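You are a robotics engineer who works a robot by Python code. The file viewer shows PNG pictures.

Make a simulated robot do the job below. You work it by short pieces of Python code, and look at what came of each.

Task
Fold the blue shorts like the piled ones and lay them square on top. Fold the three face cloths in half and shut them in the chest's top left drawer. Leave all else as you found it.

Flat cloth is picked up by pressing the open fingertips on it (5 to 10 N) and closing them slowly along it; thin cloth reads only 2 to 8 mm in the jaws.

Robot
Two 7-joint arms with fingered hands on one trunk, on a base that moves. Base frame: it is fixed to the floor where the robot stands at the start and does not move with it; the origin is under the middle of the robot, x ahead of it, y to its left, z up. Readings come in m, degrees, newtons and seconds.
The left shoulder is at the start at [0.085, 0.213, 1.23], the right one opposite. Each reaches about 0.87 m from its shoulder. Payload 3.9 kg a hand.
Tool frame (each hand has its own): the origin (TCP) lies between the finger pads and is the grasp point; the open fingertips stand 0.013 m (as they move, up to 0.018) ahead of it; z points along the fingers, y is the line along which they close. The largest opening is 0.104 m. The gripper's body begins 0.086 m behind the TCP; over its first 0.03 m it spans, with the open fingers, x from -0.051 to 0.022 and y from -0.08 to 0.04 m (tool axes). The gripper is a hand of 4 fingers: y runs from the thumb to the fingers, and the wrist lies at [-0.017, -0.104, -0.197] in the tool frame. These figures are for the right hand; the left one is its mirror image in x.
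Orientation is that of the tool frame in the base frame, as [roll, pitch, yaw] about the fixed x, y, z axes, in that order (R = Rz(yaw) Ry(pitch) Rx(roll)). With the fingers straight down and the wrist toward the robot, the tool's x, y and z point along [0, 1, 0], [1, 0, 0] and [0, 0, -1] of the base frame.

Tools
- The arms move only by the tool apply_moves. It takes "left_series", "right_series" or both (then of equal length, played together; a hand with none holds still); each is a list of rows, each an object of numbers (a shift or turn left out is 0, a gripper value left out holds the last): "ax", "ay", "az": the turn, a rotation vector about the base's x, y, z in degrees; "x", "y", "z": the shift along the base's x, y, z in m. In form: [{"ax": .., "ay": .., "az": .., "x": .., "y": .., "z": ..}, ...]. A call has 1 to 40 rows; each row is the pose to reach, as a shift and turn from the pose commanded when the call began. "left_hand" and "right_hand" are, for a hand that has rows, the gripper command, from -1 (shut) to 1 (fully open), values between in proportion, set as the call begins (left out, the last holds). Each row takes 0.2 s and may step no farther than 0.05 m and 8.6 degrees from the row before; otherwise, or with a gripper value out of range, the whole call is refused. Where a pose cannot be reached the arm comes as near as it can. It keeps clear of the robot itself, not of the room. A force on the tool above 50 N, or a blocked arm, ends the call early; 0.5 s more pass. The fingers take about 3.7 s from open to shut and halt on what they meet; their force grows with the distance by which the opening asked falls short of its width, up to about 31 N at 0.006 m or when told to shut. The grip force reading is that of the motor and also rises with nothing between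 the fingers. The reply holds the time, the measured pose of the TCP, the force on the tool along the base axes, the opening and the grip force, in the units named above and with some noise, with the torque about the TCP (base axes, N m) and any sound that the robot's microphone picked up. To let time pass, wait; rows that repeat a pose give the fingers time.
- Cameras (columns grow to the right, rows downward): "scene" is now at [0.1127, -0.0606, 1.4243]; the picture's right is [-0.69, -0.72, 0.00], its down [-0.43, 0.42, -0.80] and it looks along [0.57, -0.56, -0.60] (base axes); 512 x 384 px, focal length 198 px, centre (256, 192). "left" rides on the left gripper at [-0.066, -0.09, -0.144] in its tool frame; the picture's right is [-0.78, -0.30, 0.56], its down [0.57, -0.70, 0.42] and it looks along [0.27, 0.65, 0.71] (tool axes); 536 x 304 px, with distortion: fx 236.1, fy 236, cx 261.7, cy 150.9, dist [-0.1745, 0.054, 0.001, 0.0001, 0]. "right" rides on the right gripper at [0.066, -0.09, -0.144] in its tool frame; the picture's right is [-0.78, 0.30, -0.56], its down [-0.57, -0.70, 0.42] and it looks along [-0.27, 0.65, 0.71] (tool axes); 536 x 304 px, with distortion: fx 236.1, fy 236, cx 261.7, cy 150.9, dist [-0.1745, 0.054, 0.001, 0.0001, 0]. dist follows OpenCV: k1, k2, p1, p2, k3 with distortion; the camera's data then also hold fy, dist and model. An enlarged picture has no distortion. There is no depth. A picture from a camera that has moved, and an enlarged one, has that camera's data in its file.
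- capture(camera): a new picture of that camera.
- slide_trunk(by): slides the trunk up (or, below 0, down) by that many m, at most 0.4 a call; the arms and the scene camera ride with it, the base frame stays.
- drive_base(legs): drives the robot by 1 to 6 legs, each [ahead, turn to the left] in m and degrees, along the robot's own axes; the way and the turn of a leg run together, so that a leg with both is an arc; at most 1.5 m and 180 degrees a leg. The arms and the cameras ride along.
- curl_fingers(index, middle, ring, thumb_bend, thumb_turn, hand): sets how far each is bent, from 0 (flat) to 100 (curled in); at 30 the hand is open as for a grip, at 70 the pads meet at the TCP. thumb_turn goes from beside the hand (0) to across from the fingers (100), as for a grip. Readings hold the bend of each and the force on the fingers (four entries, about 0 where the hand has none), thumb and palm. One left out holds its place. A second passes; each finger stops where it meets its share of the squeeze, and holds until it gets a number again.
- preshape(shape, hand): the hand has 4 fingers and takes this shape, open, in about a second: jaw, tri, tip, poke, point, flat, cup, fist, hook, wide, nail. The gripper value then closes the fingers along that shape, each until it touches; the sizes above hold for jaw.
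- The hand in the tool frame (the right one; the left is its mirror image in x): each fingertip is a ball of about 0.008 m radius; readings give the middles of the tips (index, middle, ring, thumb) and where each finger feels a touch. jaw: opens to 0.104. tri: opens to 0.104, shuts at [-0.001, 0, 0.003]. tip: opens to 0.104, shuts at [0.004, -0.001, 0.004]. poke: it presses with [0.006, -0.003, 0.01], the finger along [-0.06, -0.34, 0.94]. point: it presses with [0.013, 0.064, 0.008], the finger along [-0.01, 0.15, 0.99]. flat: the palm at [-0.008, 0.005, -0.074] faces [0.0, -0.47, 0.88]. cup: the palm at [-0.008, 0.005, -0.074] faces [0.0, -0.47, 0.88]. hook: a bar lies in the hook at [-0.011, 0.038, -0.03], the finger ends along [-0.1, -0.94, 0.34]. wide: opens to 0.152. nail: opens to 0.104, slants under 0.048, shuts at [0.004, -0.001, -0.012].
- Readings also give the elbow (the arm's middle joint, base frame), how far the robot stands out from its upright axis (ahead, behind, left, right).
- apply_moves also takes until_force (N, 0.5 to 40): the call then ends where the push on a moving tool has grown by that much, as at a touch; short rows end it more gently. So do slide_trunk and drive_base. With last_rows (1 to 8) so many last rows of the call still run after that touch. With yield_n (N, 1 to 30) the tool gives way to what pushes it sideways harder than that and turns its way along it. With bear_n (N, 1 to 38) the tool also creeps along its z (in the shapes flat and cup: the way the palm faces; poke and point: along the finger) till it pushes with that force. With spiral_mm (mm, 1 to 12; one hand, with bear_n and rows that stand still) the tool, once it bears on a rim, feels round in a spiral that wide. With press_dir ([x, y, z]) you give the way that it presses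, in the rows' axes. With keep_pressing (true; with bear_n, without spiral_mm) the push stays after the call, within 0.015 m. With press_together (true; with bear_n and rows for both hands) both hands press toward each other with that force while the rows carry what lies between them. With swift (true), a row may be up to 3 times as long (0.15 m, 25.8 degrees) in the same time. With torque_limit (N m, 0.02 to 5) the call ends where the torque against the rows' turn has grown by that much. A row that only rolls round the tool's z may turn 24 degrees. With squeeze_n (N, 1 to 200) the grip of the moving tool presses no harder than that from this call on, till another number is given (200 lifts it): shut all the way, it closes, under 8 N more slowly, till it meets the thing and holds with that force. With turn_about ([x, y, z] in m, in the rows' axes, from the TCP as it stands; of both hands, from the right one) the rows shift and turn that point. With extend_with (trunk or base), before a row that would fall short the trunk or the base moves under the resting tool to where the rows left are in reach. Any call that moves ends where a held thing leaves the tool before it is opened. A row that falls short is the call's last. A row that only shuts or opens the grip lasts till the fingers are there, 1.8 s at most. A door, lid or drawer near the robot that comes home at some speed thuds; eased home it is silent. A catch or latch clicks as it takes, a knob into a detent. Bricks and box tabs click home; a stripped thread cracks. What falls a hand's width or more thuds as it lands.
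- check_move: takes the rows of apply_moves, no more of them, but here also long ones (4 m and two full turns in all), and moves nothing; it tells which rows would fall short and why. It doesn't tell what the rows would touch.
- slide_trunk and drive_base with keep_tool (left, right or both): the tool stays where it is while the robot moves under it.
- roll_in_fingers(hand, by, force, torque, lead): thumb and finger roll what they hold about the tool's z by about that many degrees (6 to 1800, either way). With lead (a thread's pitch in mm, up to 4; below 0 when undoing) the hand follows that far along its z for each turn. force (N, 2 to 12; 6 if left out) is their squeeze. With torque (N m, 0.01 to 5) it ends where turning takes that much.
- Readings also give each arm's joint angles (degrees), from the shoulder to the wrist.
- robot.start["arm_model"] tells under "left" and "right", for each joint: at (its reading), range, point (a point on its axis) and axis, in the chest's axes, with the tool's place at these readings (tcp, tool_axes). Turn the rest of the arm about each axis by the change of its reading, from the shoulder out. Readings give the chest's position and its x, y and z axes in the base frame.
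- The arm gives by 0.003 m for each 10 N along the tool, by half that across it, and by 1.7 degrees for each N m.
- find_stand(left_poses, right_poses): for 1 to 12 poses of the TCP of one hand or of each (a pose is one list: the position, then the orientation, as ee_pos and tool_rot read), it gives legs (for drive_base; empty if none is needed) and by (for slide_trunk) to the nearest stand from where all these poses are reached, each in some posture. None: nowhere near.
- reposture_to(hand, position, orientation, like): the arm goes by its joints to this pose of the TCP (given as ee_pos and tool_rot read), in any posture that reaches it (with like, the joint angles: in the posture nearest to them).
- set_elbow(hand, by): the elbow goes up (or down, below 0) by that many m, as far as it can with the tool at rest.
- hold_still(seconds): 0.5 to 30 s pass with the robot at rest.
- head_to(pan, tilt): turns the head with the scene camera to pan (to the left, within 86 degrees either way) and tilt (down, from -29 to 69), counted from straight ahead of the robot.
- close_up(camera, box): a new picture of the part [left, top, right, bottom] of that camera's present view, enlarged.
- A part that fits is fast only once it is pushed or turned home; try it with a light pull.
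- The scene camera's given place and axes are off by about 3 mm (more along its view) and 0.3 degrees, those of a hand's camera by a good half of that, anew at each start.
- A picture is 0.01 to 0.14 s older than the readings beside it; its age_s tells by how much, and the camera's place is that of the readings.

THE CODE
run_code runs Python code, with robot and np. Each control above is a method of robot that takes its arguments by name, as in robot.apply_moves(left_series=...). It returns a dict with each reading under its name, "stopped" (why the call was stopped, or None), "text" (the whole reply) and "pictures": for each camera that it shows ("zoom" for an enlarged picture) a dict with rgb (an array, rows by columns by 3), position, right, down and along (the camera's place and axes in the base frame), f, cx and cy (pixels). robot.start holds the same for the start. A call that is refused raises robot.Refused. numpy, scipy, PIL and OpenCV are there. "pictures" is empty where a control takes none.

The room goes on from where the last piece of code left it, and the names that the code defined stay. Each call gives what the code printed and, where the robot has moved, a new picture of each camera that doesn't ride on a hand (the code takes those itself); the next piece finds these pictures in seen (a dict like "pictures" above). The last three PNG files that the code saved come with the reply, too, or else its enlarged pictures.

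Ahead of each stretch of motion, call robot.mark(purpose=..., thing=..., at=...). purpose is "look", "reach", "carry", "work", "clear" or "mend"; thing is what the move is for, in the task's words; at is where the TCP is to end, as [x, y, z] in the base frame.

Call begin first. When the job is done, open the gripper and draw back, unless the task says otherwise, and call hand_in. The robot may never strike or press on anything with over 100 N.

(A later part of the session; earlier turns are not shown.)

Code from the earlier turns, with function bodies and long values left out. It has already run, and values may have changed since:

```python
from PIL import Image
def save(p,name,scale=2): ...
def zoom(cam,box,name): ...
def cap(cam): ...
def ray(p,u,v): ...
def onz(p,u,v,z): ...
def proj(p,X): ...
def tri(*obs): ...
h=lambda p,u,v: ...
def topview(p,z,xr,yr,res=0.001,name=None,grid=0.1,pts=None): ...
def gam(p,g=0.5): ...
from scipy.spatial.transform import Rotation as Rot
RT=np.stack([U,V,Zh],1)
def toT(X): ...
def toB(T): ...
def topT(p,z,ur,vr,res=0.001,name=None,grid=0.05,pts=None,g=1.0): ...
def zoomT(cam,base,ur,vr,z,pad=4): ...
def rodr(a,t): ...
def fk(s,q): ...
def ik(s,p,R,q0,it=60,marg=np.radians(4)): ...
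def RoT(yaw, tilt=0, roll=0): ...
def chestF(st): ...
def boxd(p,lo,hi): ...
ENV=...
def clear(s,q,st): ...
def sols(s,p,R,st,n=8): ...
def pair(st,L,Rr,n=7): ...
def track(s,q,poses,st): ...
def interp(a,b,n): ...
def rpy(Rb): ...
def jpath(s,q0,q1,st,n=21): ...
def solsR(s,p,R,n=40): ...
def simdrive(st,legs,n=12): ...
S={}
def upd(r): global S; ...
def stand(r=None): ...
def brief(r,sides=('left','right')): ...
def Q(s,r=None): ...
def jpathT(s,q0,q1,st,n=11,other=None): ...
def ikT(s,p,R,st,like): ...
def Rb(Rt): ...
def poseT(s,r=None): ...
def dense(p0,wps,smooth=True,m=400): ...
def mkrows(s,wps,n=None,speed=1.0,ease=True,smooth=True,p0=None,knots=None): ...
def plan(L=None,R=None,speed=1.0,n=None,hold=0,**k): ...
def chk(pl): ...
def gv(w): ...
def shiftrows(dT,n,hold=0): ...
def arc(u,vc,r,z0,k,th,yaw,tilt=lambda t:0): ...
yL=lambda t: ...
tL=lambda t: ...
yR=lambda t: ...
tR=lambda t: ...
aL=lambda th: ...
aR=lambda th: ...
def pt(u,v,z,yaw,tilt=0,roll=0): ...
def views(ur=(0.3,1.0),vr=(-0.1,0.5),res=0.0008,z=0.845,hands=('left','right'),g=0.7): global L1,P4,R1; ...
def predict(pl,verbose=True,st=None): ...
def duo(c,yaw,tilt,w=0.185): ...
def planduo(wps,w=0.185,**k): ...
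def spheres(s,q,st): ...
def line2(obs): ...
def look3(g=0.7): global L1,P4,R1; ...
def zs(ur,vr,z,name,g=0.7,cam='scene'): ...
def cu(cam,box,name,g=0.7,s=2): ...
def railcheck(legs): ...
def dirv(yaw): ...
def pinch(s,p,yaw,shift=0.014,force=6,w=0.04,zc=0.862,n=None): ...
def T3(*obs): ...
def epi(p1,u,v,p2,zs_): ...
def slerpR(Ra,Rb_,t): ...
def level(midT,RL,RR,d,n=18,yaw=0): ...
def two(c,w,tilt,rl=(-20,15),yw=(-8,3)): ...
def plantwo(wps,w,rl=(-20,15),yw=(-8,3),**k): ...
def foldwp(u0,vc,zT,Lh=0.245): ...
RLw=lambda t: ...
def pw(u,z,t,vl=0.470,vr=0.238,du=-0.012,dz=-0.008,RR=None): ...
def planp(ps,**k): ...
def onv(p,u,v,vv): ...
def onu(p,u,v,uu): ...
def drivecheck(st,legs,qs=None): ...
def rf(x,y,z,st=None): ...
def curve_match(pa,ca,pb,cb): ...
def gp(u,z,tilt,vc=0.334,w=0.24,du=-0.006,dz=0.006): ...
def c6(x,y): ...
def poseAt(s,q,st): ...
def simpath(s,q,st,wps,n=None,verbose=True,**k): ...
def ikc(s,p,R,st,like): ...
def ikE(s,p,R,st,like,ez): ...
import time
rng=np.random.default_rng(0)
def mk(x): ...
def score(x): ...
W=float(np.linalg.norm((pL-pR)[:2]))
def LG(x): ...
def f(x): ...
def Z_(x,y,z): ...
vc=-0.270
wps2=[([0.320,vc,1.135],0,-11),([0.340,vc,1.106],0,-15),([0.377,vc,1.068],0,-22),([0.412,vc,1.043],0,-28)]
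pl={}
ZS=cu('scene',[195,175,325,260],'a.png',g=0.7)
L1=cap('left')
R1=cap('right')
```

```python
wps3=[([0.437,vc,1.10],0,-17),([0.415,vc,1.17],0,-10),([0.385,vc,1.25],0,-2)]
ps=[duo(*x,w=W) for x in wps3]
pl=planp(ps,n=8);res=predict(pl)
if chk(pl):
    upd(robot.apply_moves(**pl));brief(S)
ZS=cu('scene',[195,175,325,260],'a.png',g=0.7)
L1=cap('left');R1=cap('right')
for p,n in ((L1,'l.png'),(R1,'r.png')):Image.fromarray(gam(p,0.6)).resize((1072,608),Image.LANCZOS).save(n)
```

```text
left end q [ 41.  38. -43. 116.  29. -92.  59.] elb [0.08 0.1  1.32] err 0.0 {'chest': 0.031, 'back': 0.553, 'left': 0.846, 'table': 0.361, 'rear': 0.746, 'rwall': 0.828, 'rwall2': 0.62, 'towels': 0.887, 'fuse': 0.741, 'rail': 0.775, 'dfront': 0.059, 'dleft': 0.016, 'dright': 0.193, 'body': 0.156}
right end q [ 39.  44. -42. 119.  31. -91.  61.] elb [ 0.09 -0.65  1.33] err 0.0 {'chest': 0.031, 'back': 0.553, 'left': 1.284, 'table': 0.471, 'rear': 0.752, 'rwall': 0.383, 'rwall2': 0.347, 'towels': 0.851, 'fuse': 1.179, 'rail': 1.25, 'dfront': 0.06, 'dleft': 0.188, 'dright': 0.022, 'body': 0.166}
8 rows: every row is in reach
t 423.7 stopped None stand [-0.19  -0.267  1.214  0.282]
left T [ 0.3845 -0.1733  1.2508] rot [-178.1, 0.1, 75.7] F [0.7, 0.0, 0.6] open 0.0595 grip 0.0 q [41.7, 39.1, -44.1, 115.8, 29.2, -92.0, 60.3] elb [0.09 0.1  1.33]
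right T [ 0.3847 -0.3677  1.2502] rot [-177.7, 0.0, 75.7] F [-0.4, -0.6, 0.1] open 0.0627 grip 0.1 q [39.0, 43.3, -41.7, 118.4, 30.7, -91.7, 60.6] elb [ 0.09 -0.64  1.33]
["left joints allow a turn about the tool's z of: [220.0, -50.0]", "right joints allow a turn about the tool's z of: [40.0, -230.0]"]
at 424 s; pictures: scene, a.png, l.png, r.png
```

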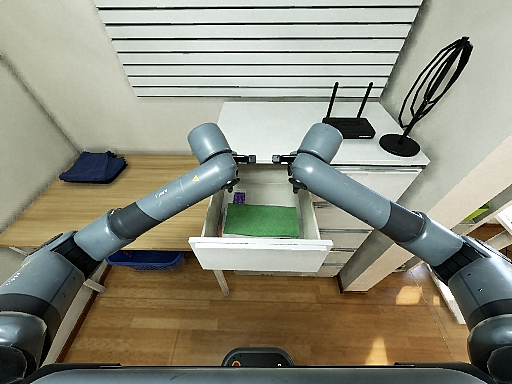

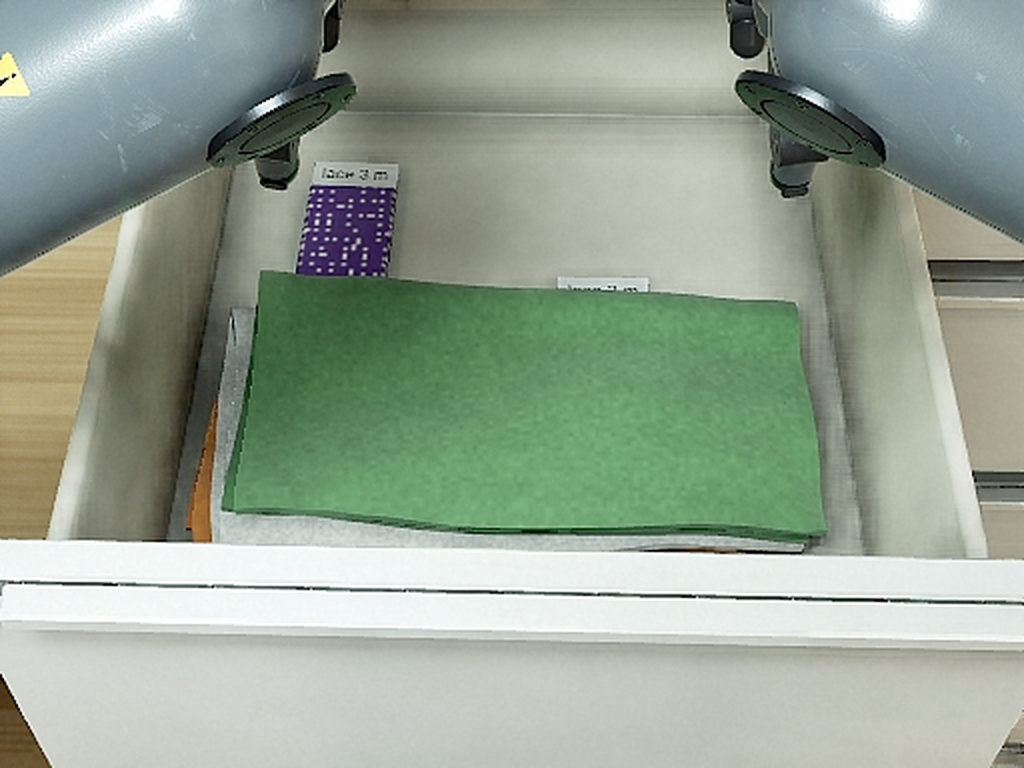

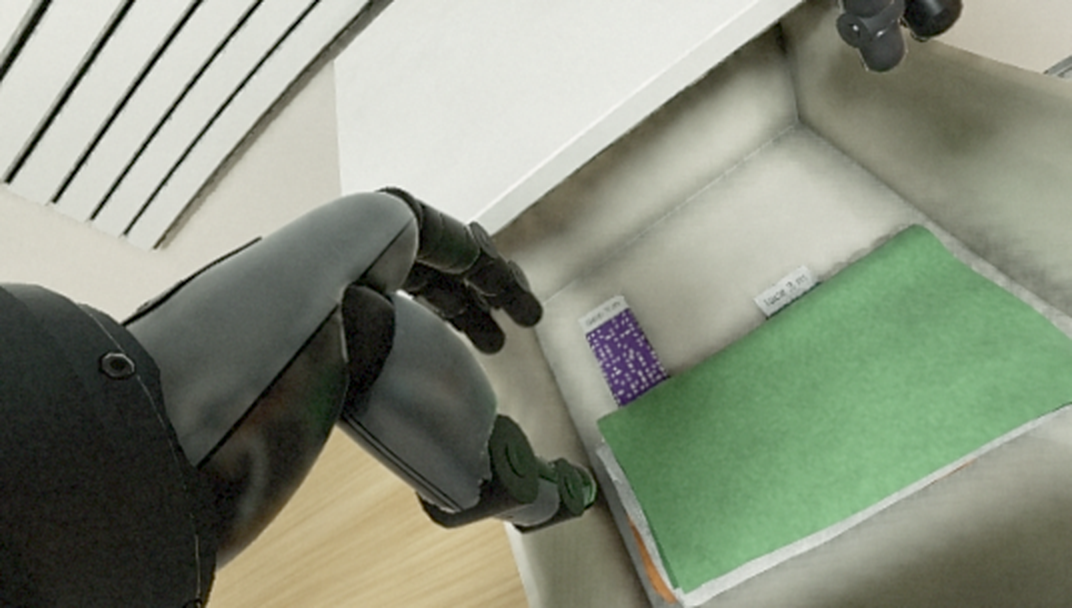

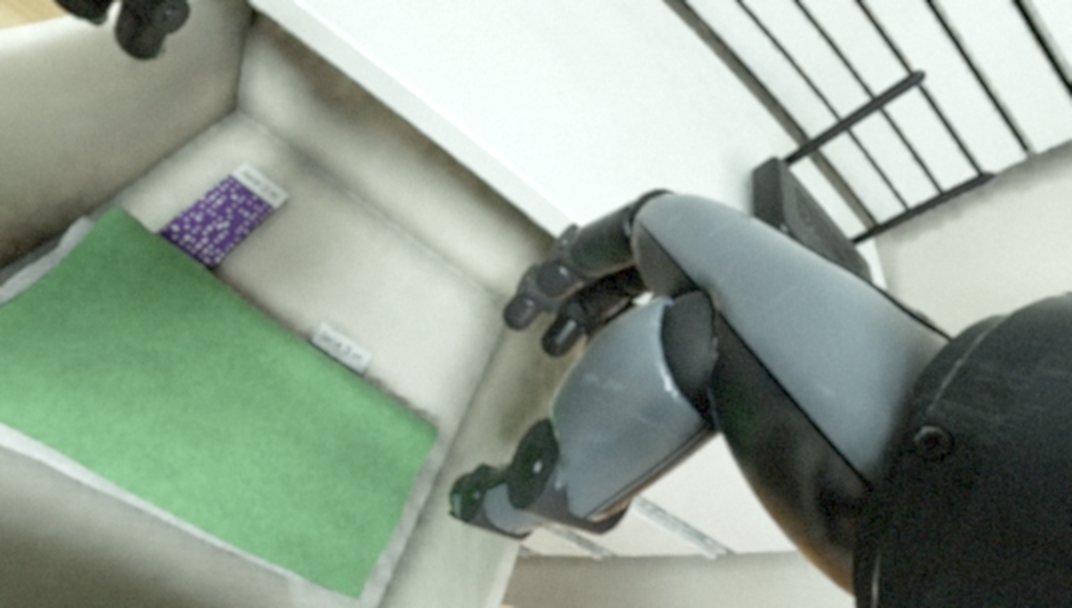

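```python
ZL=cu('left',[275,200,385,304],'l.png',g=0.55)
ZS2=cu('scene',[212,200,252,243],'a.png',g=0.55)
ZL2=cu('left',[400,100,536,260],'r.png',g=0.6)
```

```text
at 424 s; pictures: l.png, a.png, r.png
```

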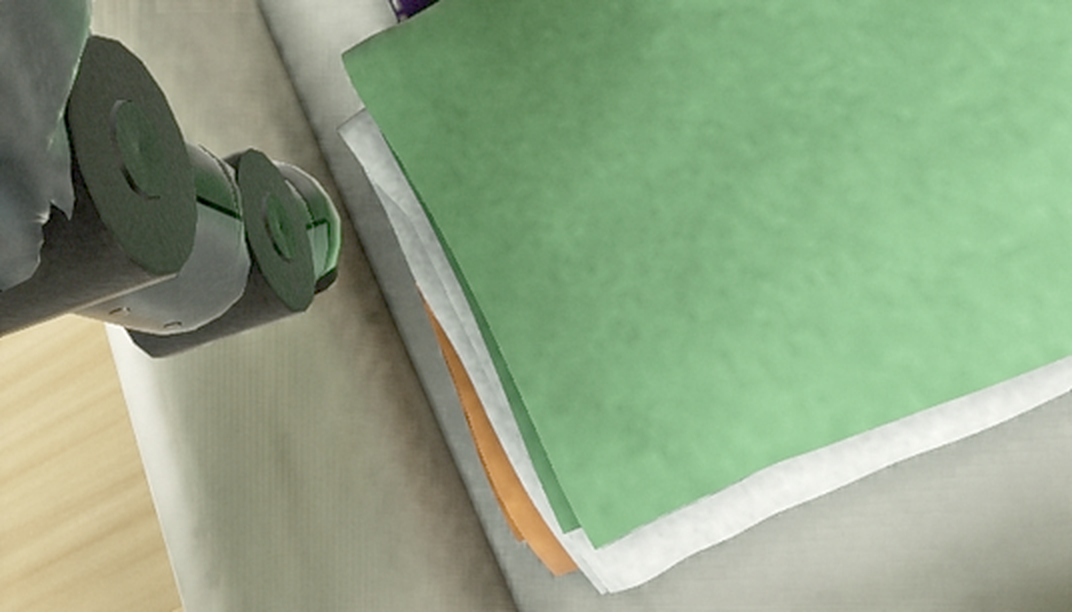

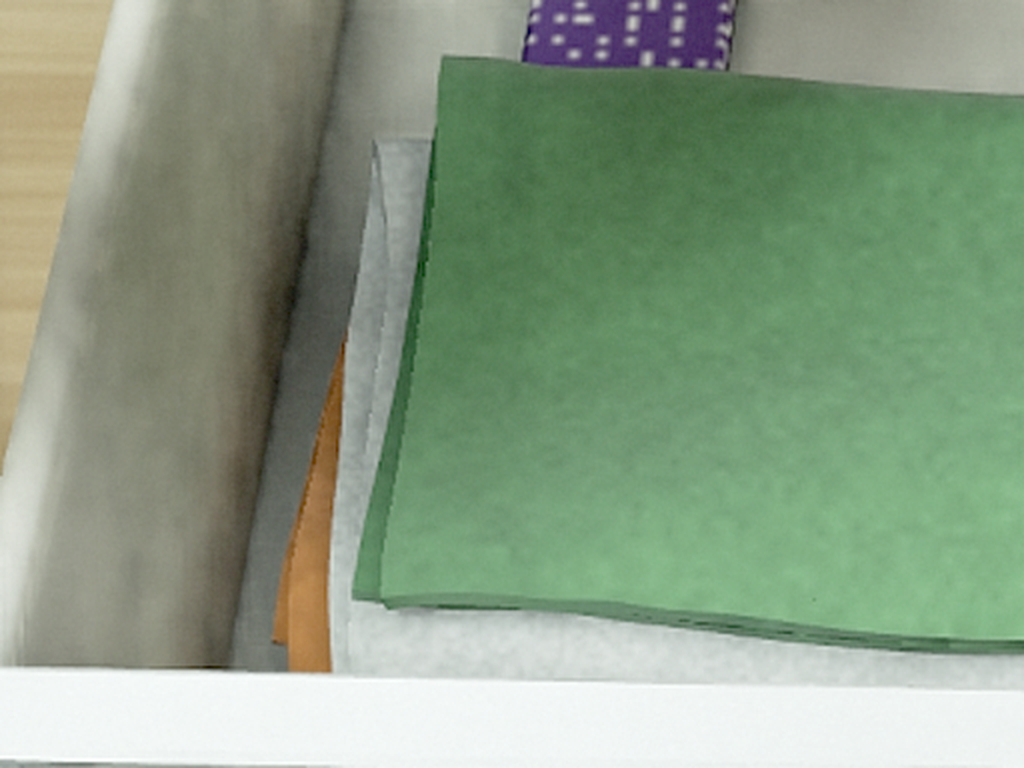

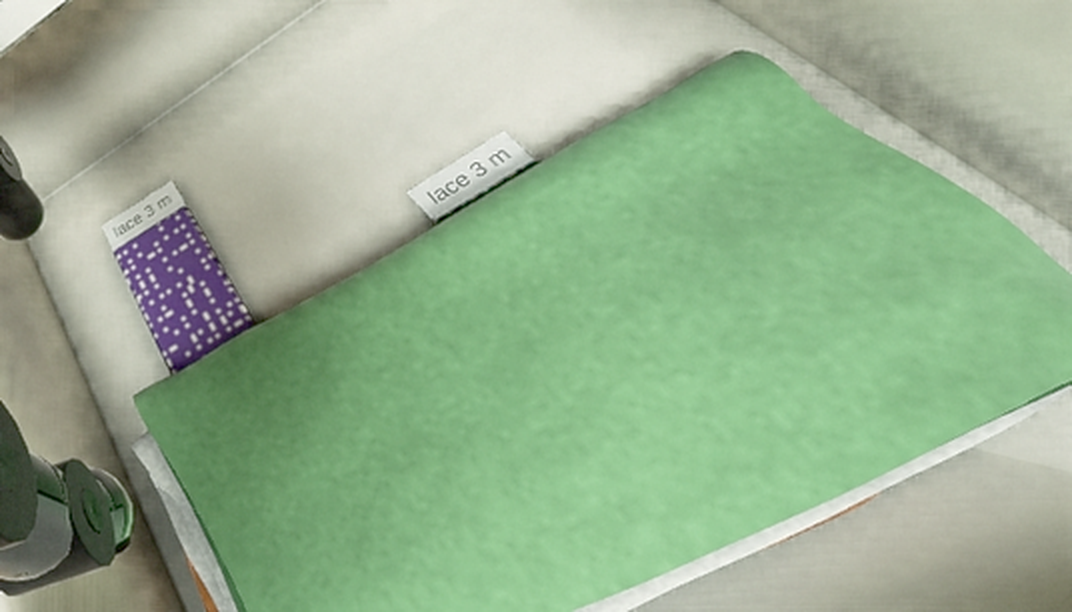

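```python
print('green fold L',T3((ZS2,442,57),(ZL,342,55)))
print('white fold L',T3((ZS2,374,142),(ZL,338,128)))
print('green NL up',T3((ZS2,385,605),(ZL,597,548)),'low',T3((ZS2,353,600),(ZL,565,533)))
print('orange NL low',T3((ZS2,274,643),(ZL,522,545)))
print('orange vanish',T3((ZS2,346,340),(ZL,420,290)))
print('green fold R',T3((ZS,797,303),(ZL2,745,52)),T3((ZS,797,303),(R1,437,435)))
print('green NR',T3((ZS,825,533),(R1,360,598)))
print('purple far',T3((ZS,316,162),(ZL2,102,221)),T3((ZS,398,163),(ZL2,175,182)))
print('orange NL up',toT(onz(*h(ZL,555,575),1.02)).round(3),'white NL',toT(onz(*h(ZL,608,593),1.026)).round(3))
```

```text
green fold L (array([ 0.4395, -0.1382,  1.0659]), [0.0026, 0.0026])
white fold L (array([ 0.4263, -0.1226,  1.0515]), [0.0028, 0.0028])
green NL up (array([ 0.307 , -0.1399,  1.0523]), [0.003, 0.003]) low (array([ 0.3124, -0.1318,  1.0447]), [0.003, 0.003])
orange NL low (array([ 0.3147, -0.1122,  1.0225]), [0.0028, 0.0028])
orange vanish (array([ 0.3772, -0.1222,  1.0437]), [0.0023, 0.0023])
green fold R (array([ 0.4448, -0.4178,  1.0355]), [0.0026, 0.0026]) (array([ 0.43  , -0.4091,  1.0544]), [0.0063, 0.0063])
green NR (array([ 0.3041, -0.4106,  1.0456]), [0.0046, 0.0046])
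purple far (array([ 0.5693, -0.15  ,  1.0091]), [0.0028, 0.0028]) (array([ 0.5514, -0.2011,  1.0271]), [0.0019, 0.0019])
orange NL up [ 0.307 -0.113  1.02 ] white NL [ 0.299 -0.126  1.026]
at 424 s; pictures: none, as the robot has not moved
```

```python
st=stand()
ENV['chest']=([0.5135,-0.95,0],[1.05,-0.065,1.235])
def show(s,w,st,q=None):
    q=Q(s) if q is None else q
    q,tr=simpath(s,q,st,w);print('    ',[tuple(np.degrees(t[0][:4]).round().astype(int).tolist()) for t in tr[::3]]);return q
print('A right')
for vv in (-0.37,-0.27):
    q=show('right',[([0.34,-0.37,1.27],RoT(0,35)),([0.24,(vv-0.37)/2,1.27],RoT(0,68)),([0.15,vv,1.235],RoT(0,80)),([0.145,vv,1.15],RoT(0,80))],st)
    q2=q.copy();ENVs=ENV.pop('dfront');q2=show('right',[([0.50,vv,1.15],RoT(0,75))],st,q);ENV['dfront']=ENVs
```

```text
A right
  right 16 q [  -3.   46.  -75.  100. -111.  -94.  128.] elb [-0.12 -0.68  1.26] err 0.0 {'chest': 0.093, 'dfront': 0.037, 'dright': 0.083, 'body': -0.037}
     [(37, 44, -42, 121), (29, 49, -47, 130), (16, 53, -55, 133), (5, 56, -64, 129), (-3, 54, -74, 118), (-3, 46, -75, 100)]
  right 9 q [ 31.  29. -62.  59. -91. -64. 146.] elb [ 0.06 -0.59  1.26] err 0.0 {'chest': 0.013, 'dright': -0.038, 'body': 0.049}
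     [(-1, 46, -74, 99), (10, 42, -67, 91), (24, 34, -63, 72)]
  right 17 q [   5.   29.  -83.   91. -108.  -96.  117.] elb [-0.08 -0.6   1.21] err 0.0 {'chest': 0.093, 'dright': 0.101, 'dfront': 0.037, 'body': -0.044}
     [(37, 44, -42, 121), (29, 49, -47, 130), (18, 53, -55, 133), (10, 48, -67, 127), (7, 36, -80, 114), (5, 31, -83, 97)]
  right 9 q [ 37.  15. -66.  48. -88. -68. 141.] elb [ 0.08 -0.51  1.26] err 0.0 {'chest': 0.013, 'dleft': 0.079, 'dright': -0.014, 'body': 0.022}
     [(7, 29, -81, 91), (17, 27, -73, 82), (30, 20, -67, 63)]
at 424 s; pictures: none, as the robot has not moved
```

```python
for yw,tl,vv in ((-40,45,-0.19),(-30,50,-0.19),(-45,35,-0.2)):
    print(yw,tl,vv)
    w=[([0.31,-0.05,1.255],RoT(-22,12)),([0.17,0.0,1.19],RoT(-45,30)),([0.125,-0.08,1.14],RoT(yw-5,tl-4)),([0.145,vv,1.125],RoT(yw,tl))]
    q=show('left',w,st)
    sv={k:ENV.pop(k) for k in ('dfront','dleft','dright')};q2=show('left',[([0.495,vv,1.125],RoT(yw+15,tl+5))],st,q);ENV.update(sv)
```

```text
-40 45 -0.19
  left 15 q [-57. -19. -12. 140.  69. -63. -89.] elb [-0.32 -0.17  1.29] err 0.019 {'chest': 0.097, 'dleft': 0.047, 'dfront': 0.004, 'body': -0.094}
     [(37, 44, -41, 121), (12, 64, -23, 136), (4, -19, 30, 140), (-27, -19, 31, 140), (-52, -19, 3, 140)]
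  left 9 q [ 11. -16.   7.  89.  54. -31. -69.] elb [-0.04 -0.12  1.21] err 0.0 {'chest': -0.004, 'body': -0.104}
     [(-52, -19, -12, 138), (-27, -19, -7, 124), (-1, -18, 2, 102)]
-30 50 -0.19
  left 15 q [-60. -19. -12. 137.  80. -55. -98.] elb [-0.33 -0.18  1.3 ] err 0.019 {'chest': 0.097, 'dfront': 0.003, 'dleft': 0.051, 'body': -0.086}
     [(37, 44, -41, 121), (12, 64, -23, 136), (4, -19, 31, 140), (-33, -19, 29, 140), (-60, -19, -2, 140)]
  left 9 q [  7. -17.   2.  89.  61. -16. -77.] elb [-0.06 -0.13  1.21] err 0.0 {'chest': 0.003, 'body': -0.108}
     [(-56, -19, -13, 135), (-32, -19, -10, 122), (-6, -18, -3, 102)]
-45 35 -0.2
  left 15 q [-51. -19. -16. 140.  52. -68. -78.] elb [-0.3  -0.17  1.28] err 0.023 {'chest': 0.097, 'dfront': -0.01, 'dleft': 0.035, 'body': -0.098}
     [(37, 44, -41, 121), (11, 64, -23, 136), (3, -19, 31, 140), (-24, -19, 30, 140), (-45, -19, 1, 140)]
  left 9 q [ 16. -16.   6.  88.  36. -40. -54.] elb [-0.02 -0.12  1.22] err 0.0 {'chest': -0.012, 'body': -0.108}
     [(-46, -19, -15, 138), (-22, -19, -8, 123), (4, -18, 2, 101)]
at 424 s; pictures: none, as the robot has not moved
```

```python
def armgap(tr,s2,q2,st):
    p2,r2,_=spheres(s2,q2,st);return round(float(min((np.linalg.norm(t[3][:,None]-p2[None],axis=2)-t[4][:,None]-r2[None]).min() for t in tr)),3)
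for s,o,sg in (('left','right',1),('right','left',-1)):
  for ang in (30,40):
    e,c=drivecheck(st,[[0,sg*ang]]);s1=tuple(e);p,_=poseAt(s,Q(s),s1);print(s,ang,p.round(3),{k:v for k,v in c.items() if v<0.12})
    vv=-0.272+sg*0.09
    w=[([0.17,-0.272+sg*0.27,1.20],RoT(sg*12,28)),([0.145,vv,1.15],RoT(-sg*8,52))]
    q,tr=simpath(s,Q(s),s1,w);print('   gap',armgap(tr,o,Q(o),s1),'q4max',round(max(np.degrees(t[0][3]) for t in tr)))
    sv={k:ENV.pop(k) for k in ('dfront','dleft','dright')};q2,tr=simpath(s,q,s1,[([0.497,vv,1.15],RoT(-sg*8,52))]);ENV.update(sv);print('   gap',armgap(tr,o,Q(o),s1))
```

```text
left 30 [0.261 0.102 1.251] {'chest': 0.066, 'dfront': 0.076, 'dleft': 0.061, 'dright': 0.092}
  left 10 q [ -0.  38. -71. 113. -95. -35. 111.] elb [-0.32  0.1   1.23] err 0.0 {'dfront': 0.012, 'dleft': 0.05, 'body': -0.019}
   gap 0.032 q4max 137
  left 9 q [ 52.  -5. -66.  37. -99. -24. 151.] elb [-0.01  0.    1.3 ] err 0.0 {'chest': 0.001, 'body': 0.003}
   gap 0.052
left 40 [0.19  0.175 1.251] {'chest': 0.066, 'dfront': 0.076, 'dleft': 0.061, 'dright': 0.098}
  left 11 q [  4.  32. -74. 110. -96. -27. 111.] elb [-0.35  0.06  1.22] err 0.0 {'dfront': 0.007, 'dleft': 0.045, 'body': -0.007}
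   gap 0.019 q4max 131
  left 9 q [ 66. -14. -93.  29. -76. -27. 159.] elb [-0.02 -0.01  1.35] err 0.019 {'chest': 0.015, 'body': -0.012}
   gap 0.08
right 30 [ 0.257 -0.642  1.25 ] {'chest': 0.067, 'dfront': 0.073, 'dleft': 0.088, 'dright': 0.061}
  right 10 q [ -5.  39. -66. 115. -98. -33. 113.] elb [-0.32 -0.63  1.24] err 0.0 {'rwall': 0.127, 'dfront': 0.012, 'dright': 0.05, 'body': -0.019}
   gap 0.032 q4max 138
  right 9 q [  48.   -0.  -61.   42. -100.  -23.  147.] elb [-0.01 -0.55  1.29] err 0.0 {'chest': 0.001, 'body': 0.004}
   gap 0.05
right 40 [ 0.185 -0.714  1.25 ] {'chest': 0.068, 'dfront': 0.073, 'dleft': 0.094, 'dright': 0.061}
  right 11 q [  0.  34. -69. 111. -99. -25. 113.] elb [-0.35 -0.6   1.22] err 0.0 {'rwall': 0.129, 'dfront': 0.006, 'dright': 0.045, 'body': -0.007}
   gap 0.019 q4max 133
  right 9 q [ 64. -15. -87.  22. -90. -27. 167.] elb [-0.01 -0.51  1.34] err 0.003 {'chest': 0.003, 'body': -0.007}
   gap 0.077
at 424 s; pictures: none, as the robot has not moved
```

```python
for zf,yw,tl,vv in ((1.05,25,35,-0.40),(1.04,35,25,-0.39),(1.07,30,40,-0.40),(1.04,20,45,-0.41)):
    print(zf,yw,tl,vv)
    w=[([0.37,-0.50,1.25],RoT(5,4)),([0.32,-0.575,1.15],RoT(12,12)),([0.21,-0.57,zf+0.02],RoT(yw-5,tl-8)),([0.135,-0.49,zf],RoT(yw,tl)),([0.15,vv,zf],RoT(yw,tl))]
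    q,tr=simpath('right',Q('right'),st,w);print('   q4max',round(max(np.degrees(t[0][3]) for t in tr)),[tuple(np.degrees(t[0]).round().astype(int).tolist()) for t in tr[::5]])
    sv={k:ENV.pop(k) for k in ('dfront','dleft','dright')};q2,tr=simpath('right',q,st,[([0.497,vv,zf+0.03],RoT(yw-15,tl+5))]);ENV.update(sv)
```

```text
1.05 25 35 -0.4
  right 18 q [-49.  24. -28. 124.  -7.   3.   6.] elb [-0.33 -0.57  1.29] err 0.0 {'chest': 0.088, 'rwall': 0.145, 'dfront': -0.003, 'dright': 0.032, 'body': -0.003}
   q4max 129 [(36, 47, -39, 121, 32, -89, 58), (5, 67, -17, 129, 37, -61, 43), (-40, 51, -11, 123, 10, -7, 27), (-52, 32, -23, 124, -3, 8, 10)]
  right 9 q [  8.  -4.  -7.  80.  -9. -11.   6.] elb [-0.05 -0.46  1.2 ] err 0.0 {'chest': -0.008, 'body': -0.024}
1.04 35 25 -0.39
  right 18 q [-40.  37. -31. 128.   6. -12.   2.] elb [-0.29 -0.64  1.29] err 0.0 {'chest': 0.088, 'rwall': 0.119, 'dfront': -0.012, 'dright': 0.027, 'body': 0.001}
   q4max 129 [(36, 47, -39, 121, 32, -89, 58), (3, 67, -16, 129, 36, -60, 43), (-35, 68, -15, 123, 26, -9, 21), (-44, 47, -26, 129, 11, -5, 5)]
  right 9 q [ 14.  14. -21.  82.  10. -23.   9.] elb [-0.02 -0.54  1.21] err 0.0 {'chest': -0.019, 'body': 0.019}
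1.07 30 40 -0.4
  right 18 q [-48.  33. -28. 125.   1.   9.   3.] elb [-0.32 -0.61  1.3 ] err 0.0 {'chest': 0.088, 'rwall': 0.138, 'dfront': -0.001, 'dright': 0.033, 'body': 0.007}
   q4max 129 [(36, 47, -39, 121, 32, -89, 58), (4, 67, -17, 129, 36, -61, 43), (-42, 56, -9, 123, 15, 0, 24), (-51, 40, -23, 125, 4, 15, 7)]
  right 9 q [  7.   4. -13.  84.   3.  -7.   2.] elb [-0.05 -0.5   1.2 ] err 0.0 {'chest': -0.006, 'body': 0.01}
1.04 20 45 -0.41
  right 18 q [-51.  15. -25. 114. -12.  20.   6.] elb [-0.34 -0.53  1.29] err 0.0 {'chest': 0.088, 'dfront': 0.006, 'dright': 0.037, 'body': 0.008}
   q4max 129 [(36, 47, -39, 121, 32, -89, 58), (5, 67, -17, 129, 37, -61, 43), (-40, 39, -10, 118, 0, -1, 28), (-53, 21, -21, 114, -9, 25, 10)]
  right 9 q [  7. -13.   1.  74.  -8.   6.  -4.] elb [-0.05 -0.42  1.2 ] err 0.0 {'chest': 0.0, 'body': -0.061}
at 424 s; pictures: none, as the robot has not moved
```

```python
ENV['dfront']=([0.195,-0.47,0.99],[0.212,-0.072,1.195]);ENV['ledge']=([0.181,-0.456,1.18],[0.2,-0.095,1.191])
ENV['dleft']=([0.21,-0.103,0.99],[0.52,-0.088,1.172]);ENV['dright']=([0.21,-0.457,0.99],[0.52,-0.443,1.172])
def pushplan(s,x):
    sg=1 if s=='left' else -1
    ang,back,off,zf,yw,tl,yw2,tl2,mu,mo,mz,myw,mtl=x
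    legs=[[-back,sg*ang]];s1=simdrive(st,legs)[-1];vv=-0.272+sg*off
    w=[([mu,-0.272+sg*mo,mz],RoT(sg*myw,mtl)),([0.145,vv,zf],RoT(sg*yw,tl))]
    w2=[([0.497,vv,zf],RoT(sg*yw2,tl2))]
    return legs,s1,w,w2
def sc2(s,x,verbose=False):
    o='right' if s=='left' else 'left'
    legs,s1,w,w2=pushplan(s,x)
    q,tr=simpath(s,Q(s),s1,w,verbose=verbose)
    sv={k:ENV.pop(k) for k in ('dfront','dleft','dright','ledge')}
    try:q2,tr2=simpath(s,q,s1,w2,verbose=verbose)
    finally:ENV.update(sv)
    env=min(min(t[2][k] for k in ('dfront','dleft','dright','ledge','chest','table','rwall')) for t in tr)
    body=min(t[2]['body'] for t in tr+tr2);gap=armgap(tr+tr2,o,Q(o),s1)
    q4=[np.degrees(t[0][3]) for t in tr+tr2];err=max(t[1] for t in tr+tr2);endc=tr2[-1][2]['chest']
    Qs=np.degrees([t[0] for t in tr+tr2]);trav=np.abs(np.diff(Qs,axis=0)).sum()
    val=min(env,0.035)+min(body,0.04)+min(gap,0.05)+2*min(endc,0.008)-5*err-0.004*max(0,max(q4)-132)-0.003*max(0,40-min(q4))-0.00004*trav
    return val,dict(env=round(env,3),body=round(body,3),gap=gap,q4=(round(min(q4)),round(max(q4))),err=round(err,3),endc=round(endc,3),trav=round(trav))
lo=np.array([15,0,0.05,1.04,-35,35,-20,45,0.10,0.2,1.05,-30,5]);hi=np.array([60,0.07,0.16,1.16,30,80,25,85,0.28,0.45,1.26,45,60])
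out={}
for s in ('left','right'):
    best=np.array([35,0.03,0.14,1.12,0,52,0,55,0.16,0.32,1.18,15,28.]);bs=sc2(s,best);t0=time.time()
    while time.time()-t0<25:
        x=np.clip(best+(hi-lo)*0.15*rng.normal(size=13)*(rng.random(13)<0.4),lo,hi)
        try:r_=sc2(s,x)
        except Exception as ex:continue
        if r_[0]>bs[0]:best,bs=x,r_
    out[s]=best;print(s,best.round(3).tolist(),bs);sc2(s,best,True)
```

```text
left [15.0, 0.039, 0.16, 1.16, 11.95, 75.498, 6.956, 59.792, 0.194, 0.379, 1.084, 40.993, 35.272] (np.float64(0.1181515967183801), {'env': np.float64(0.037), 'body': np.float64(0.041), 'gap': 0.05, 'q4': (46, 121), 'err': np.float64(0.0), 'endc': np.float64(0.009), 'trav': 562})
  left 14 q [   2.   39.  -70.  100. -106.  -78.  125.] elb [-0.25  0.12  1.24] err 0.0 {'dfront': 0.041, 'dleft': 0.064, 'ledge': 0.037, 'body': 0.041}
  left 9 q [ 43.  11. -59.  46. -84. -43. 136.] elb [-0.01  0.03  1.28] err 0.0 {'chest': 0.009, 'body': 0.052}
right [15.0, 0.025, 0.16, 1.119, 13.441, 68.642, 9.85, 59.575, 0.189, 0.391, 1.05, 45.0, 32.512] (np.float64(0.11808497943590378), {'env': np.float64(0.035), 'body': np.float64(0.044), 'gap': 0.05, 'q4': (43, 123), 'err': np.float64(0.0), 'endc': np.float64(0.009), 'trav': 565})
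  right 15 q [  -4.   40.  -68.   98. -104.  -78.  126.] elb [-0.25 -0.65  1.24] err 0.0 {'rwall': 0.144, 'dfront': 0.035, 'dright': 0.059, 'ledge': 0.04, 'body': 0.044}
  right 9 q [ 39.  11. -57.  43. -87. -47. 138.] elb [-0.   -0.55  1.26] err 0.0 {'chest': 0.009, 'body': 0.055}
at 424 s; pictures: none, as the robot has not moved
```

```python
for s in ('left','right'):
  for bk in (0.0,0.05):
    lo=np.array([0,bk,0.05,1.04,-35,35,-20,45,0.10,0.2,1.02,-30,5]);hi=np.array([0,bk,0.135,1.16,30,88,25,88,0.30,0.45,1.26,50,70])
    best=np.clip(out[s],lo,hi);bs=sc2(s,best);t0=time.time()
    while time.time()-t0<14:
        x=np.clip(best+(hi-lo)*0.15*rng.normal(size=13)*(rng.random(13)<0.4),lo,hi)
        try:r_=sc2(s,x)
        except Exception as ex:continue
        if r_[0]>bs[0]:best,bs=x,r_
    out[(s,bk)]=best;print(s,best.round(3).tolist(),bs);sc2(s,best,True)
```

```text
left [0.0, 0.0, 0.135, 1.134, 2.802, 78.699, 5.091, 68.715, 0.265, 0.45, 1.077, 50.0, 42.275] (np.float64(0.11521155482053483), {'env': np.float64(0.035), 'body': np.float64(0.053), 'gap': 0.052, 'q4': (60, 124), 'err': np.float64(0.0), 'endc': np.float64(0.014), 'trav': 639})
  left 22 q [ -15.   43.  -61.   98. -119.  -85.  134.] elb [-0.19  0.13  1.25] err 0.0 {'chest': 0.088, 'dfront': 0.035, 'dleft': 0.047, 'ledge': 0.036, 'body': 0.053}
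  left 9 q [ 24.  23. -47.  60. -99. -54. 139.] elb [0.02 0.04 1.24] err 0.0 {'chest': 0.014, 'body': 0.059}
left [0.0, 0.05, 0.135, 1.11, 15.176, 73.095, 8.352, 59.134, 0.195, 0.38, 1.13, 50.0, 43.304] (np.float64(0.11628977219909521), {'env': np.float64(0.035), 'body': np.float64(0.046), 'gap': 0.053, 'q4': (49, 131), 'err': np.float64(0.0), 'endc': np.float64(0.009), 'trav': 611})
  left 17 q [  -3.   36.  -69.   92. -101.  -93.  124.] elb [-0.18  0.1   1.23] err 0.0 {'chest': 0.143, 'dfront': 0.035, 'dleft': 0.057, 'ledge': 0.035, 'body': 0.046}
  left 9 q [ 35.  21. -58.  49. -78. -52. 135.] elb [0.02 0.02 1.26] err 0.0 {'chest': 0.009, 'body': 0.059}
right [0.0, 0.0, 0.135, 1.13, -1.44, 78.67, -1.768, 63.555, 0.264, 0.426, 1.084, 50.0, 31.211] (np.float64(0.11495477027455865), {'env': np.float64(0.035), 'body': np.float64(0.054), 'gap': 0.051, 'q4': (68, 126), 'err': np.float64(0.0), 'endc': np.float64(0.01), 'trav': 642})
  right 21 q [ -19.   46.  -56.   99. -122.  -83.  140.] elb [-0.19 -0.68  1.27] err 0.0 {'chest': 0.089, 'rwall': 0.143, 'dfront': 0.035, 'dright': 0.043, 'ledge': 0.037, 'body': 0.054}
  right 9 q [ 20.  31. -44.  68. -99. -44. 142.] elb [ 0.01 -0.61  1.25] err 0.0 {'chest': 0.01, 'body': 0.061}
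right [0.0, 0.05, 0.133, 1.138, 15.385, 78.743, 8.732, 62.016, 0.206, 0.404, 1.12, 50.0, 40.294] (np.float64(0.11532918308132639), {'env': np.float64(0.035), 'body': np.float64(0.048), 'gap': 0.052, 'q4': (57, 130), 'err': np.float64(0.0), 'endc': np.float64(0.011), 'trav': 629})
  right 19 q [  -9.   36.  -62.   94. -109.  -92.  124.] elb [-0.19 -0.64  1.23] err 0.0 {'chest': 0.14, 'rwall': 0.134, 'dfront': 0.035, 'dright': 0.054, 'ledge': 0.036, 'body': 0.048}
  right 9 q [ 30.  24. -49.  57. -83. -52. 132.] elb [ 0.01 -0.57  1.26] err 0.0 {'chest': 0.011, 'body': 0.065}
at 424 s; pictures: none, as the robot has not moved
```

```python
def tipclear(s,tr,st,keys):
    o,Rc=chestF(st);m=9;sg=1 if s=='right' else -1
    for t in tr:
        x,R,_,_=fk(s,t[0]);T=np.array([x+R@np.array(a) for a in ([0.01*sg,0.03,0.004],[-0.035*sg,0.03,0],[0,-0.03,0.003])])@Rc.T+o
        m=min(m,min(boxd(T,*ENV[k]).min()-0.009 for k in keys))
    return round(float(m),3)
for w in ([([0.35,-0.02,1.235],RoT(18,12)),([0.27,0.15,1.10],RoT(48,40)),([0.165,0.02,1.11],RoT(28,62)),([0.148,-0.14,1.135],RoT(3,78))],
          [([0.355,-0.02,1.23],RoT(20,16)),([0.27,0.12,1.10],RoT(48,44)),([0.16,0.0,1.11],RoT(28,66)),([0.148,-0.14,1.135],RoT(3,78))]):
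    pl=plan(L=w);res=predict(pl);chk(pl);tr=res['left']
    print(tipclear('left',tr,st,('dfront','dleft','ledge','chest')),armgap(tr,'right',Q('right'),st),max(np.degrees(t[0][3]) for t in tr),np.abs(np.diff(np.degrees([t[0] for t in tr]),axis=0)).max(0).round())
    pl2=plan(L=w+[([0.497,-0.14,1.135],RoT(3,70))],smooth=False);chk(pl2)
```

```text
left end q [  -9.   45.  -68.   99. -114.  -89.  131.] elb [-0.16  0.14  1.26] err 0.0 {'chest': 0.092, 'back': 0.624, 'left': 0.739, 'table': 0.336, 'rear': 0.538, 'rwall': 0.73, 'rwall2': 0.647, 'towels': 0.848, 'fuse': 0.638, 'rail': 0.669, 'dfront': 0.027, 'dleft': 0.051, 'dright': 0.287, 'ledge': 0.037, 'body': 0.031}
23 rows: every row is in reach
0.019 0.035 130.72347346179205 [ 7.  3.  5.  6. 10.  4.  8.]
28 rows: every row is in reach
left end q [  -4.   46.  -74.   98. -110.  -92.  130.] elb [-0.14  0.15  1.26] err 0.0 {'chest': 0.092, 'back': 0.624, 'left': 0.746, 'table': 0.329, 'rear': 0.542, 'rwall': 0.73, 'rwall2': 0.649, 'towels': 0.857, 'fuse': 0.644, 'rail': 0.674, 'dfront': 0.003, 'dleft': 0.019, 'dright': 0.289, 'ledge': 0.027, 'body': 0.035}
21 rows: every row is in reach
0.019 0.037 129.2747528492492 [ 6.  4.  5.  6. 11.  5.  9.]
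27 rows: every row is in reach
at 424 s; pictures: scene
```

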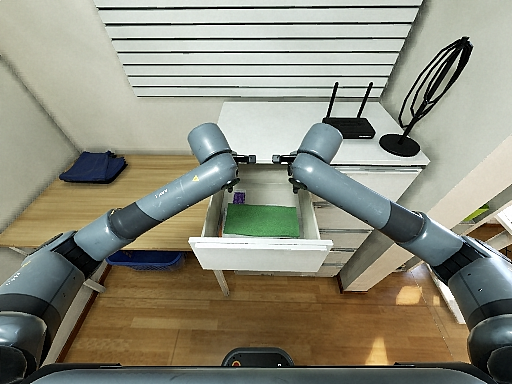

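```python
w=[([0.35,-0.01,1.235],RoT(18,10)),([0.275,0.175,1.09],RoT(48,38)),([0.165,0.04,1.10],RoT(28,60)),([0.148,-0.14,1.125],RoT(3,78))]
pl=plan(L=w);res=predict(pl);tr=res['left']
print(tipclear('left',tr,st,('dfront','dleft','ledge','chest')),armgap(tr,'right',Q('right'),st))
print([round(float(min(t[2]['dfront'],t[2]['dleft'],t[2]['ledge'])),3) for t in tr])
robot.mark(purpose='reach',thing='top left drawer, its front',at=[float(v) for v in toB([0.18,-0.14,1.125])])
if chk(pl) and min(min(t[2]['dfront'],t[2]['dleft'],t[2]['ledge']) for t in tr)>0.03:
    k=11
    upd(robot.apply_moves(left_series=pl['left_series'][:k],left_hand=gv(0.015)));brief(S,('left',));print(np.degrees(tr[k-1][0]).round())
    pl=plan(L=w[2:]);res=predict(pl);tr=res['left']
    print([round(float(min(t[2]['dfront'],t[2]['dleft'],t[2]['ledge'])),3) for t in tr])
```

```text
left end q [ -12.   42.  -64.   97. -117.  -86.  134.] elb [-0.18  0.13  1.25] err 0.0 {'chest': 0.092, 'back': 0.624, 'left': 0.736, 'table': 0.328, 'rear': 0.528, 'rwall': 0.73, 'rwall2': 0.647, 'towels': 0.836, 'fuse': 0.636, 'rail': 0.667, 'dfront': 0.044, 'dleft': 0.061, 'dright': 0.287, 'ledge': 0.041, 'body': 0.043}
0.02 0.035
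[0.089, 0.084, 0.081, 0.082, 0.088, 0.1, 0.114, 0.088, 0.068, 0.049, 0.055, 0.064, 0.062, 0.053, 0.063, 0.092, 0.093, 0.073, 0.057, 0.047, 0.044, 0.041, 0.041, 0.041]
24 rows: every row is in reach
t 426.5 stopped None stand [-0.19  -0.267  1.214  0.282]
left T [0.3018 0.1517 1.114 ] rot [149.8, -1.6, 115.0] F [0.6, -0.4, 0.8] open 0.0138 grip 0.1 q [-10.7, 58.6, -31.4, 113.0, -30.8, -68.1, 101.9] elb [-0.15  0.2   1.32]
["left joints allow a turn about the tool's z of: [360.0, -160.0]"]
[-10.  59. -32. 113. -31. -69. 102.]
left end q [ -14.   42.  -61.   97. -119.  -85.  135.] elb [-0.19  0.13  1.25] err 0.0 {'chest': 0.29, 'back': 0.765, 'left': 0.75, 'table': 0.357, 'rear': 0.524, 'rwall': 0.73, 'rwall2': 0.769, 'towels': 0.828, 'fuse': 0.662, 'rail': 0.678, 'dfront': 0.041, 'dleft': 0.059, 'dright': 0.29, 'ledge': 0.041, 'body': 0.044}
[0.041, 0.047, 0.081, 0.098, 0.074, 0.053, 0.045, 0.042, 0.041]
at 427 s; pictures: scene
```

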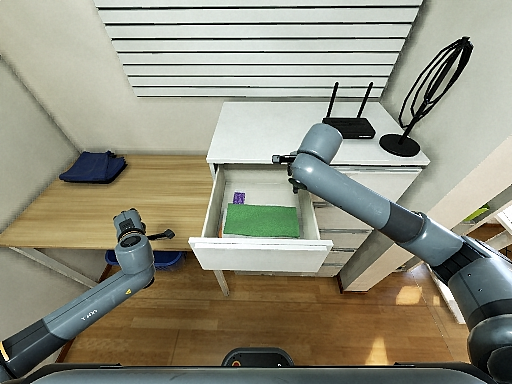

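```python
if chk(pl):
    upd(robot.apply_moves(**pl));brief(S,('left',))
robot.mark(purpose='work',thing='top left drawer, push shut',at=[float(v) for v in toB([0.50,-0.14,1.125])])
pl=plan(L=[([0.187,-0.14,1.125],RoT(3,78)),([0.468,-0.14,1.125],RoT(2,72))],n=19,knots=[0.24,1.0],smooth=False)
sv={k:ENV.pop(k) for k in ('dfront','dleft','dright','ledge')};res=predict(pl);ENV.update(sv)
print(armgap(res['left'],'right',Q('right'),stand()))
if chk(pl):
    upd(robot.apply_moves(**pl));brief(S,('left',));print(S['left_finger forces'],[l for l in S['text'].split('\n') if 'sound' in l or 'heard' in l or 'micro' in l])
ZS=cu('scene',[190,140,340,252],'a.png',g=0.9)
```

```text
9 rows: every row is in reach
t 428.8 stopped None stand [-0.189 -0.267  1.209  0.282]
left T [ 0.1474 -0.1399  1.1251] rot [102.2, 0.4, 78.7] F [1.6, -0.2, 0.7] open 0.0138 grip 0.1 q [-13.7, 41.7, -62.0, 96.7, -118.1, -85.4, 134.6] elb [-0.18  0.13  1.25]
["left joints allow a turn about the tool's z of: [100.0, -60.0]"]
left end q [  22.   26.  -51.   62. -103.  -58.  144.] elb [0.01 0.06 1.24] err 0.0 {'chest': 0.044, 'back': 0.591, 'left': 0.818, 'table': 0.189, 'rear': 0.528, 'rwall': 0.731, 'rwall2': 0.656, 'towels': 0.839, 'fuse': 0.73, 'rail': 0.736, 'body': 0.063}
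0.208
19 rows: every row is in reach
t 433.1 stopped None stand [-0.19  -0.266  1.214  0.282]
left T [ 0.4678 -0.1394  1.1259] rot [107.6, 0.1, 77.6] F [-0.8, 0.2, 0.1] open 0.0141 grip 0.0 q [22.1, 26.2, -51.4, 62.1, -102.3, -58.9, 144.7] elb [0.01 0.06 1.24]
["left joints allow a turn about the tool's z of: [330.0, -70.0]"]
[2.4, 0.2, 0.0, 0.0, 0.1, 0.0] []
at 433 s; pictures: scene, a.png
```

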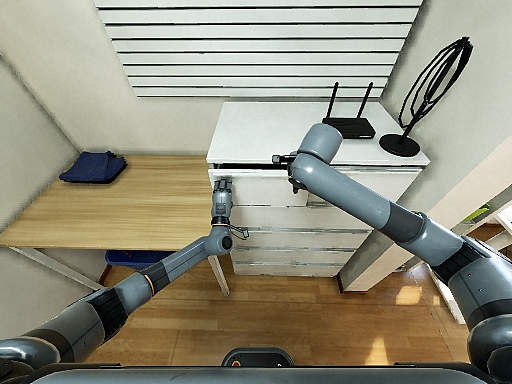

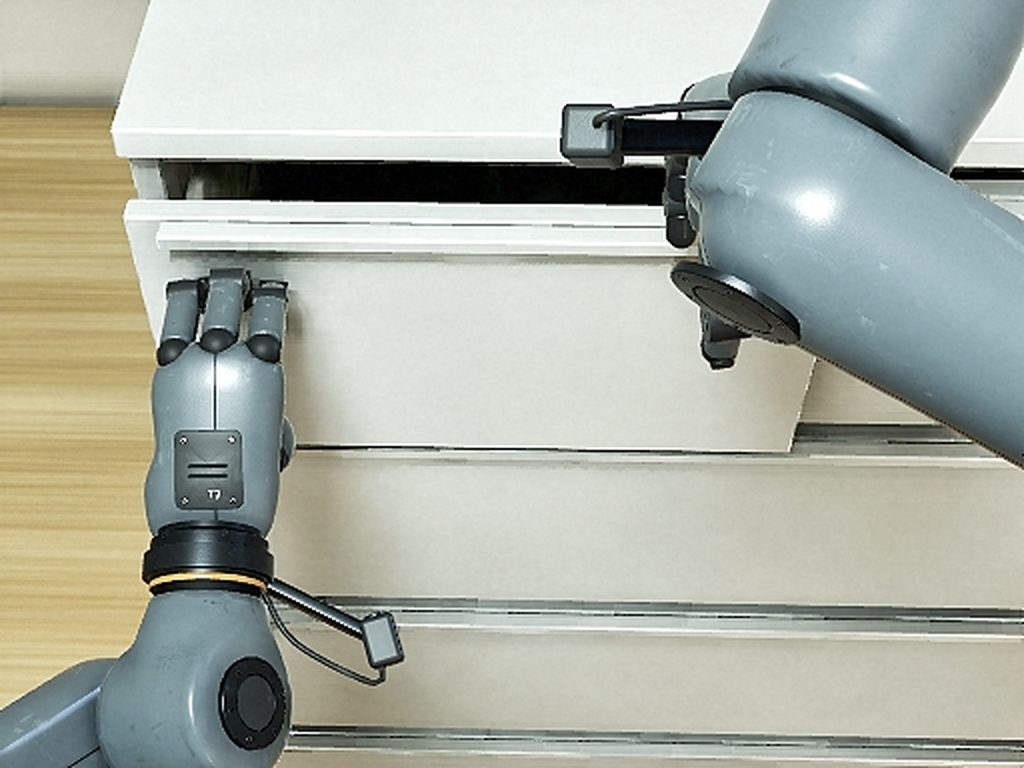

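```python
pl=dict(left_series=shiftrows([0.042,0,0],10))
if chk(pl):
    r=robot.apply_moves(**pl,until_force=6);upd(r);brief(S,('left',));print(S['left_finger forces']);print(r['text'][:200],'...',r['text'][-300:])
ZS=cu('scene',[190,140,340,252],'a.png',g=1.1)
```

```text
10 rows: every row is in reach
t 435.2 stopped stopped in row 8 (left hand): the force on the tool changed by as much as was asked; the commanded pose now lies on the row's line, as far along as the tool got stand [-0.19  -0.267  1.214  0.282]
left T [ 0.4927 -0.1396  1.1263] rot [107.5, 0.1, 77.6] F [1.3, -0.1, 0.6] open 0.0144 grip 0.1 q [26.0, 24.1, -51.4, 55.8, -102.5, -58.1, 147.5] elb [0.03 0.05 1.24]
["left joints allow a turn about the tool's z of: [330.0, -60.0]", 'heard: thud', "stopped in row 8 (left hand): the force on the tool changed by as much as was asked; the commanded pose now lies on the row's line, as far along as the tool got"]
[0.5, 0.0, 0.0, 0.0, 0.1, 0.1]
t: 435.2
left_ee_pos: [0.4425, -0.2577, 1.1263]
left_tool_rot: [107.5, 0.1, 77.6]
left_contact_force: [1.3, -0.1, 0.6]
left_wrist_torque: [0.03, 0.02, -0.08]
left_opening: 0.0144
left_gripper_force: 0 ...  1.4793]
chest axes: [[0.9736, -0.2281, 0.0005], [0.2281, 0.9736, -0.0001], [-0.0005, 0.0002, 1.0]]
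head pan, tilt: [0.0, 48.0]
heard: thud
stopped in row 8 (left hand): the force on the tool changed by as much as was asked; the commanded pose now lies on the row's line, as far along as the tool got
at 435 s; pictures: scene, a.png
```

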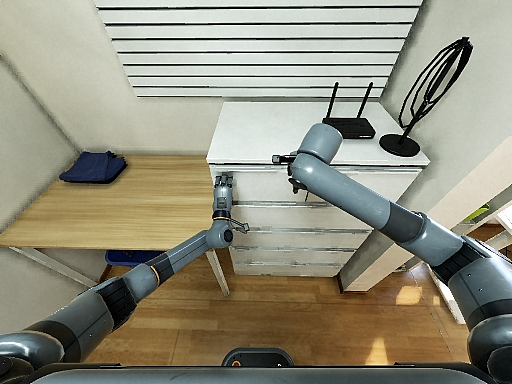

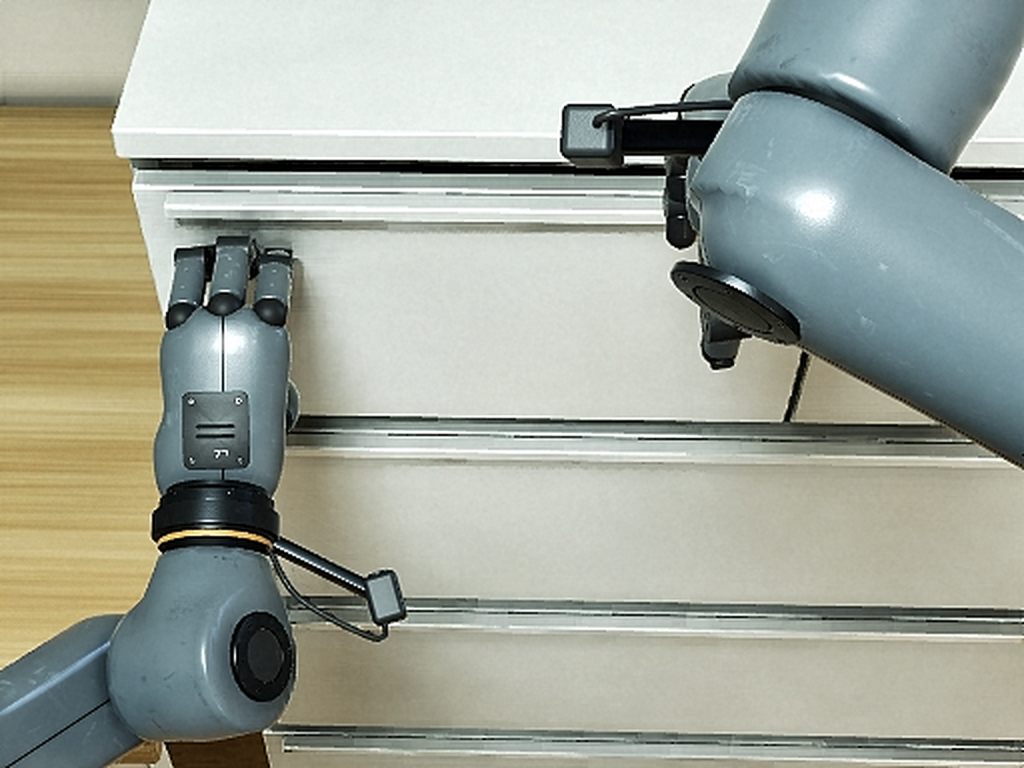

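```python
robot.mark(purpose='clear',thing='top left drawer',at=[float(v) for v in toB([0.32,-0.12,1.12])])
pl=plan(L=[([0.32,-0.12,1.12],RoT(4,72))],R=[([0.355,-0.385,1.23],RoT(0,2))],n=9)
sv={k:ENV.pop(k) for k in ('dfront','dleft','dright','ledge')};predict(pl)
if chk(pl):
    upd(robot.apply_moves(**pl,left_hand=1,right_hand=1));brief(S)
ZS=cu('scene',[195,145,435,215],'a.png',g=1.1)
ZB=cu('scene',[45,135,140,198],'b.png',g=0.6)
L1=cap('left');R1=cap('right')
Image.fromarray(gam(R1,0.9)).resize((1072,608),Image.LANCZOS).save('r.png')
```

```text
left end q [   2.   37.  -53.   87. -104.  -68.  136.] elb [-0.1   0.11  1.23] err 0.0 {'chest': 0.033, 'back': 0.579, 'left': 0.832, 'table': 0.185, 'rear': 0.582, 'rwall': 0.82, 'rwall2': 0.656, 'towels': 0.873, 'fuse': 0.733, 'rail': 0.749, 'body': 0.102}
right end q [ 30.  48. -42. 127.  23. -87.  63.] elb [ 0.05 -0.67  1.32] err 0.0 {'chest': 0.088, 'back': 0.621, 'left': 1.286, 'table': 0.597, 'rear': 0.742, 'rwall': 0.348, 'rwall2': 0.349, 'towels': 0.847, 'fuse': 1.181, 'rail': 1.25, 'body': 0.16}
9 rows: every row is in reach
t 437.5 stopped None stand [-0.19  -0.267  1.214  0.282]
left T [ 0.3214 -0.1197  1.1187] rot [108.2, 0.0, 79.6] F [1.5, -0.2, 0.5] open 0.0947 grip 0.1 q [2.4, 37.2, -53.7, 87.0, -103.3, -67.7, 135.8] elb [-0.1   0.11  1.24]
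right T [ 0.3556 -0.3853  1.2298] rot [177.8, 0.0, 75.6] F [0.0, -0.5, 0.6] open 0.103 grip 0.0 q [30.0, 48.0, -42.4, 126.6, 22.5, -87.4, 63.2] elb [ 0.05 -0.67  1.32]
["left joints allow a turn about the tool's z of: [90.0, -80.0]", "right joints allow a turn about the tool's z of: [40.0, -240.0]"]
at 439 s; pictures: scene, a.png, b.png, r.png
```

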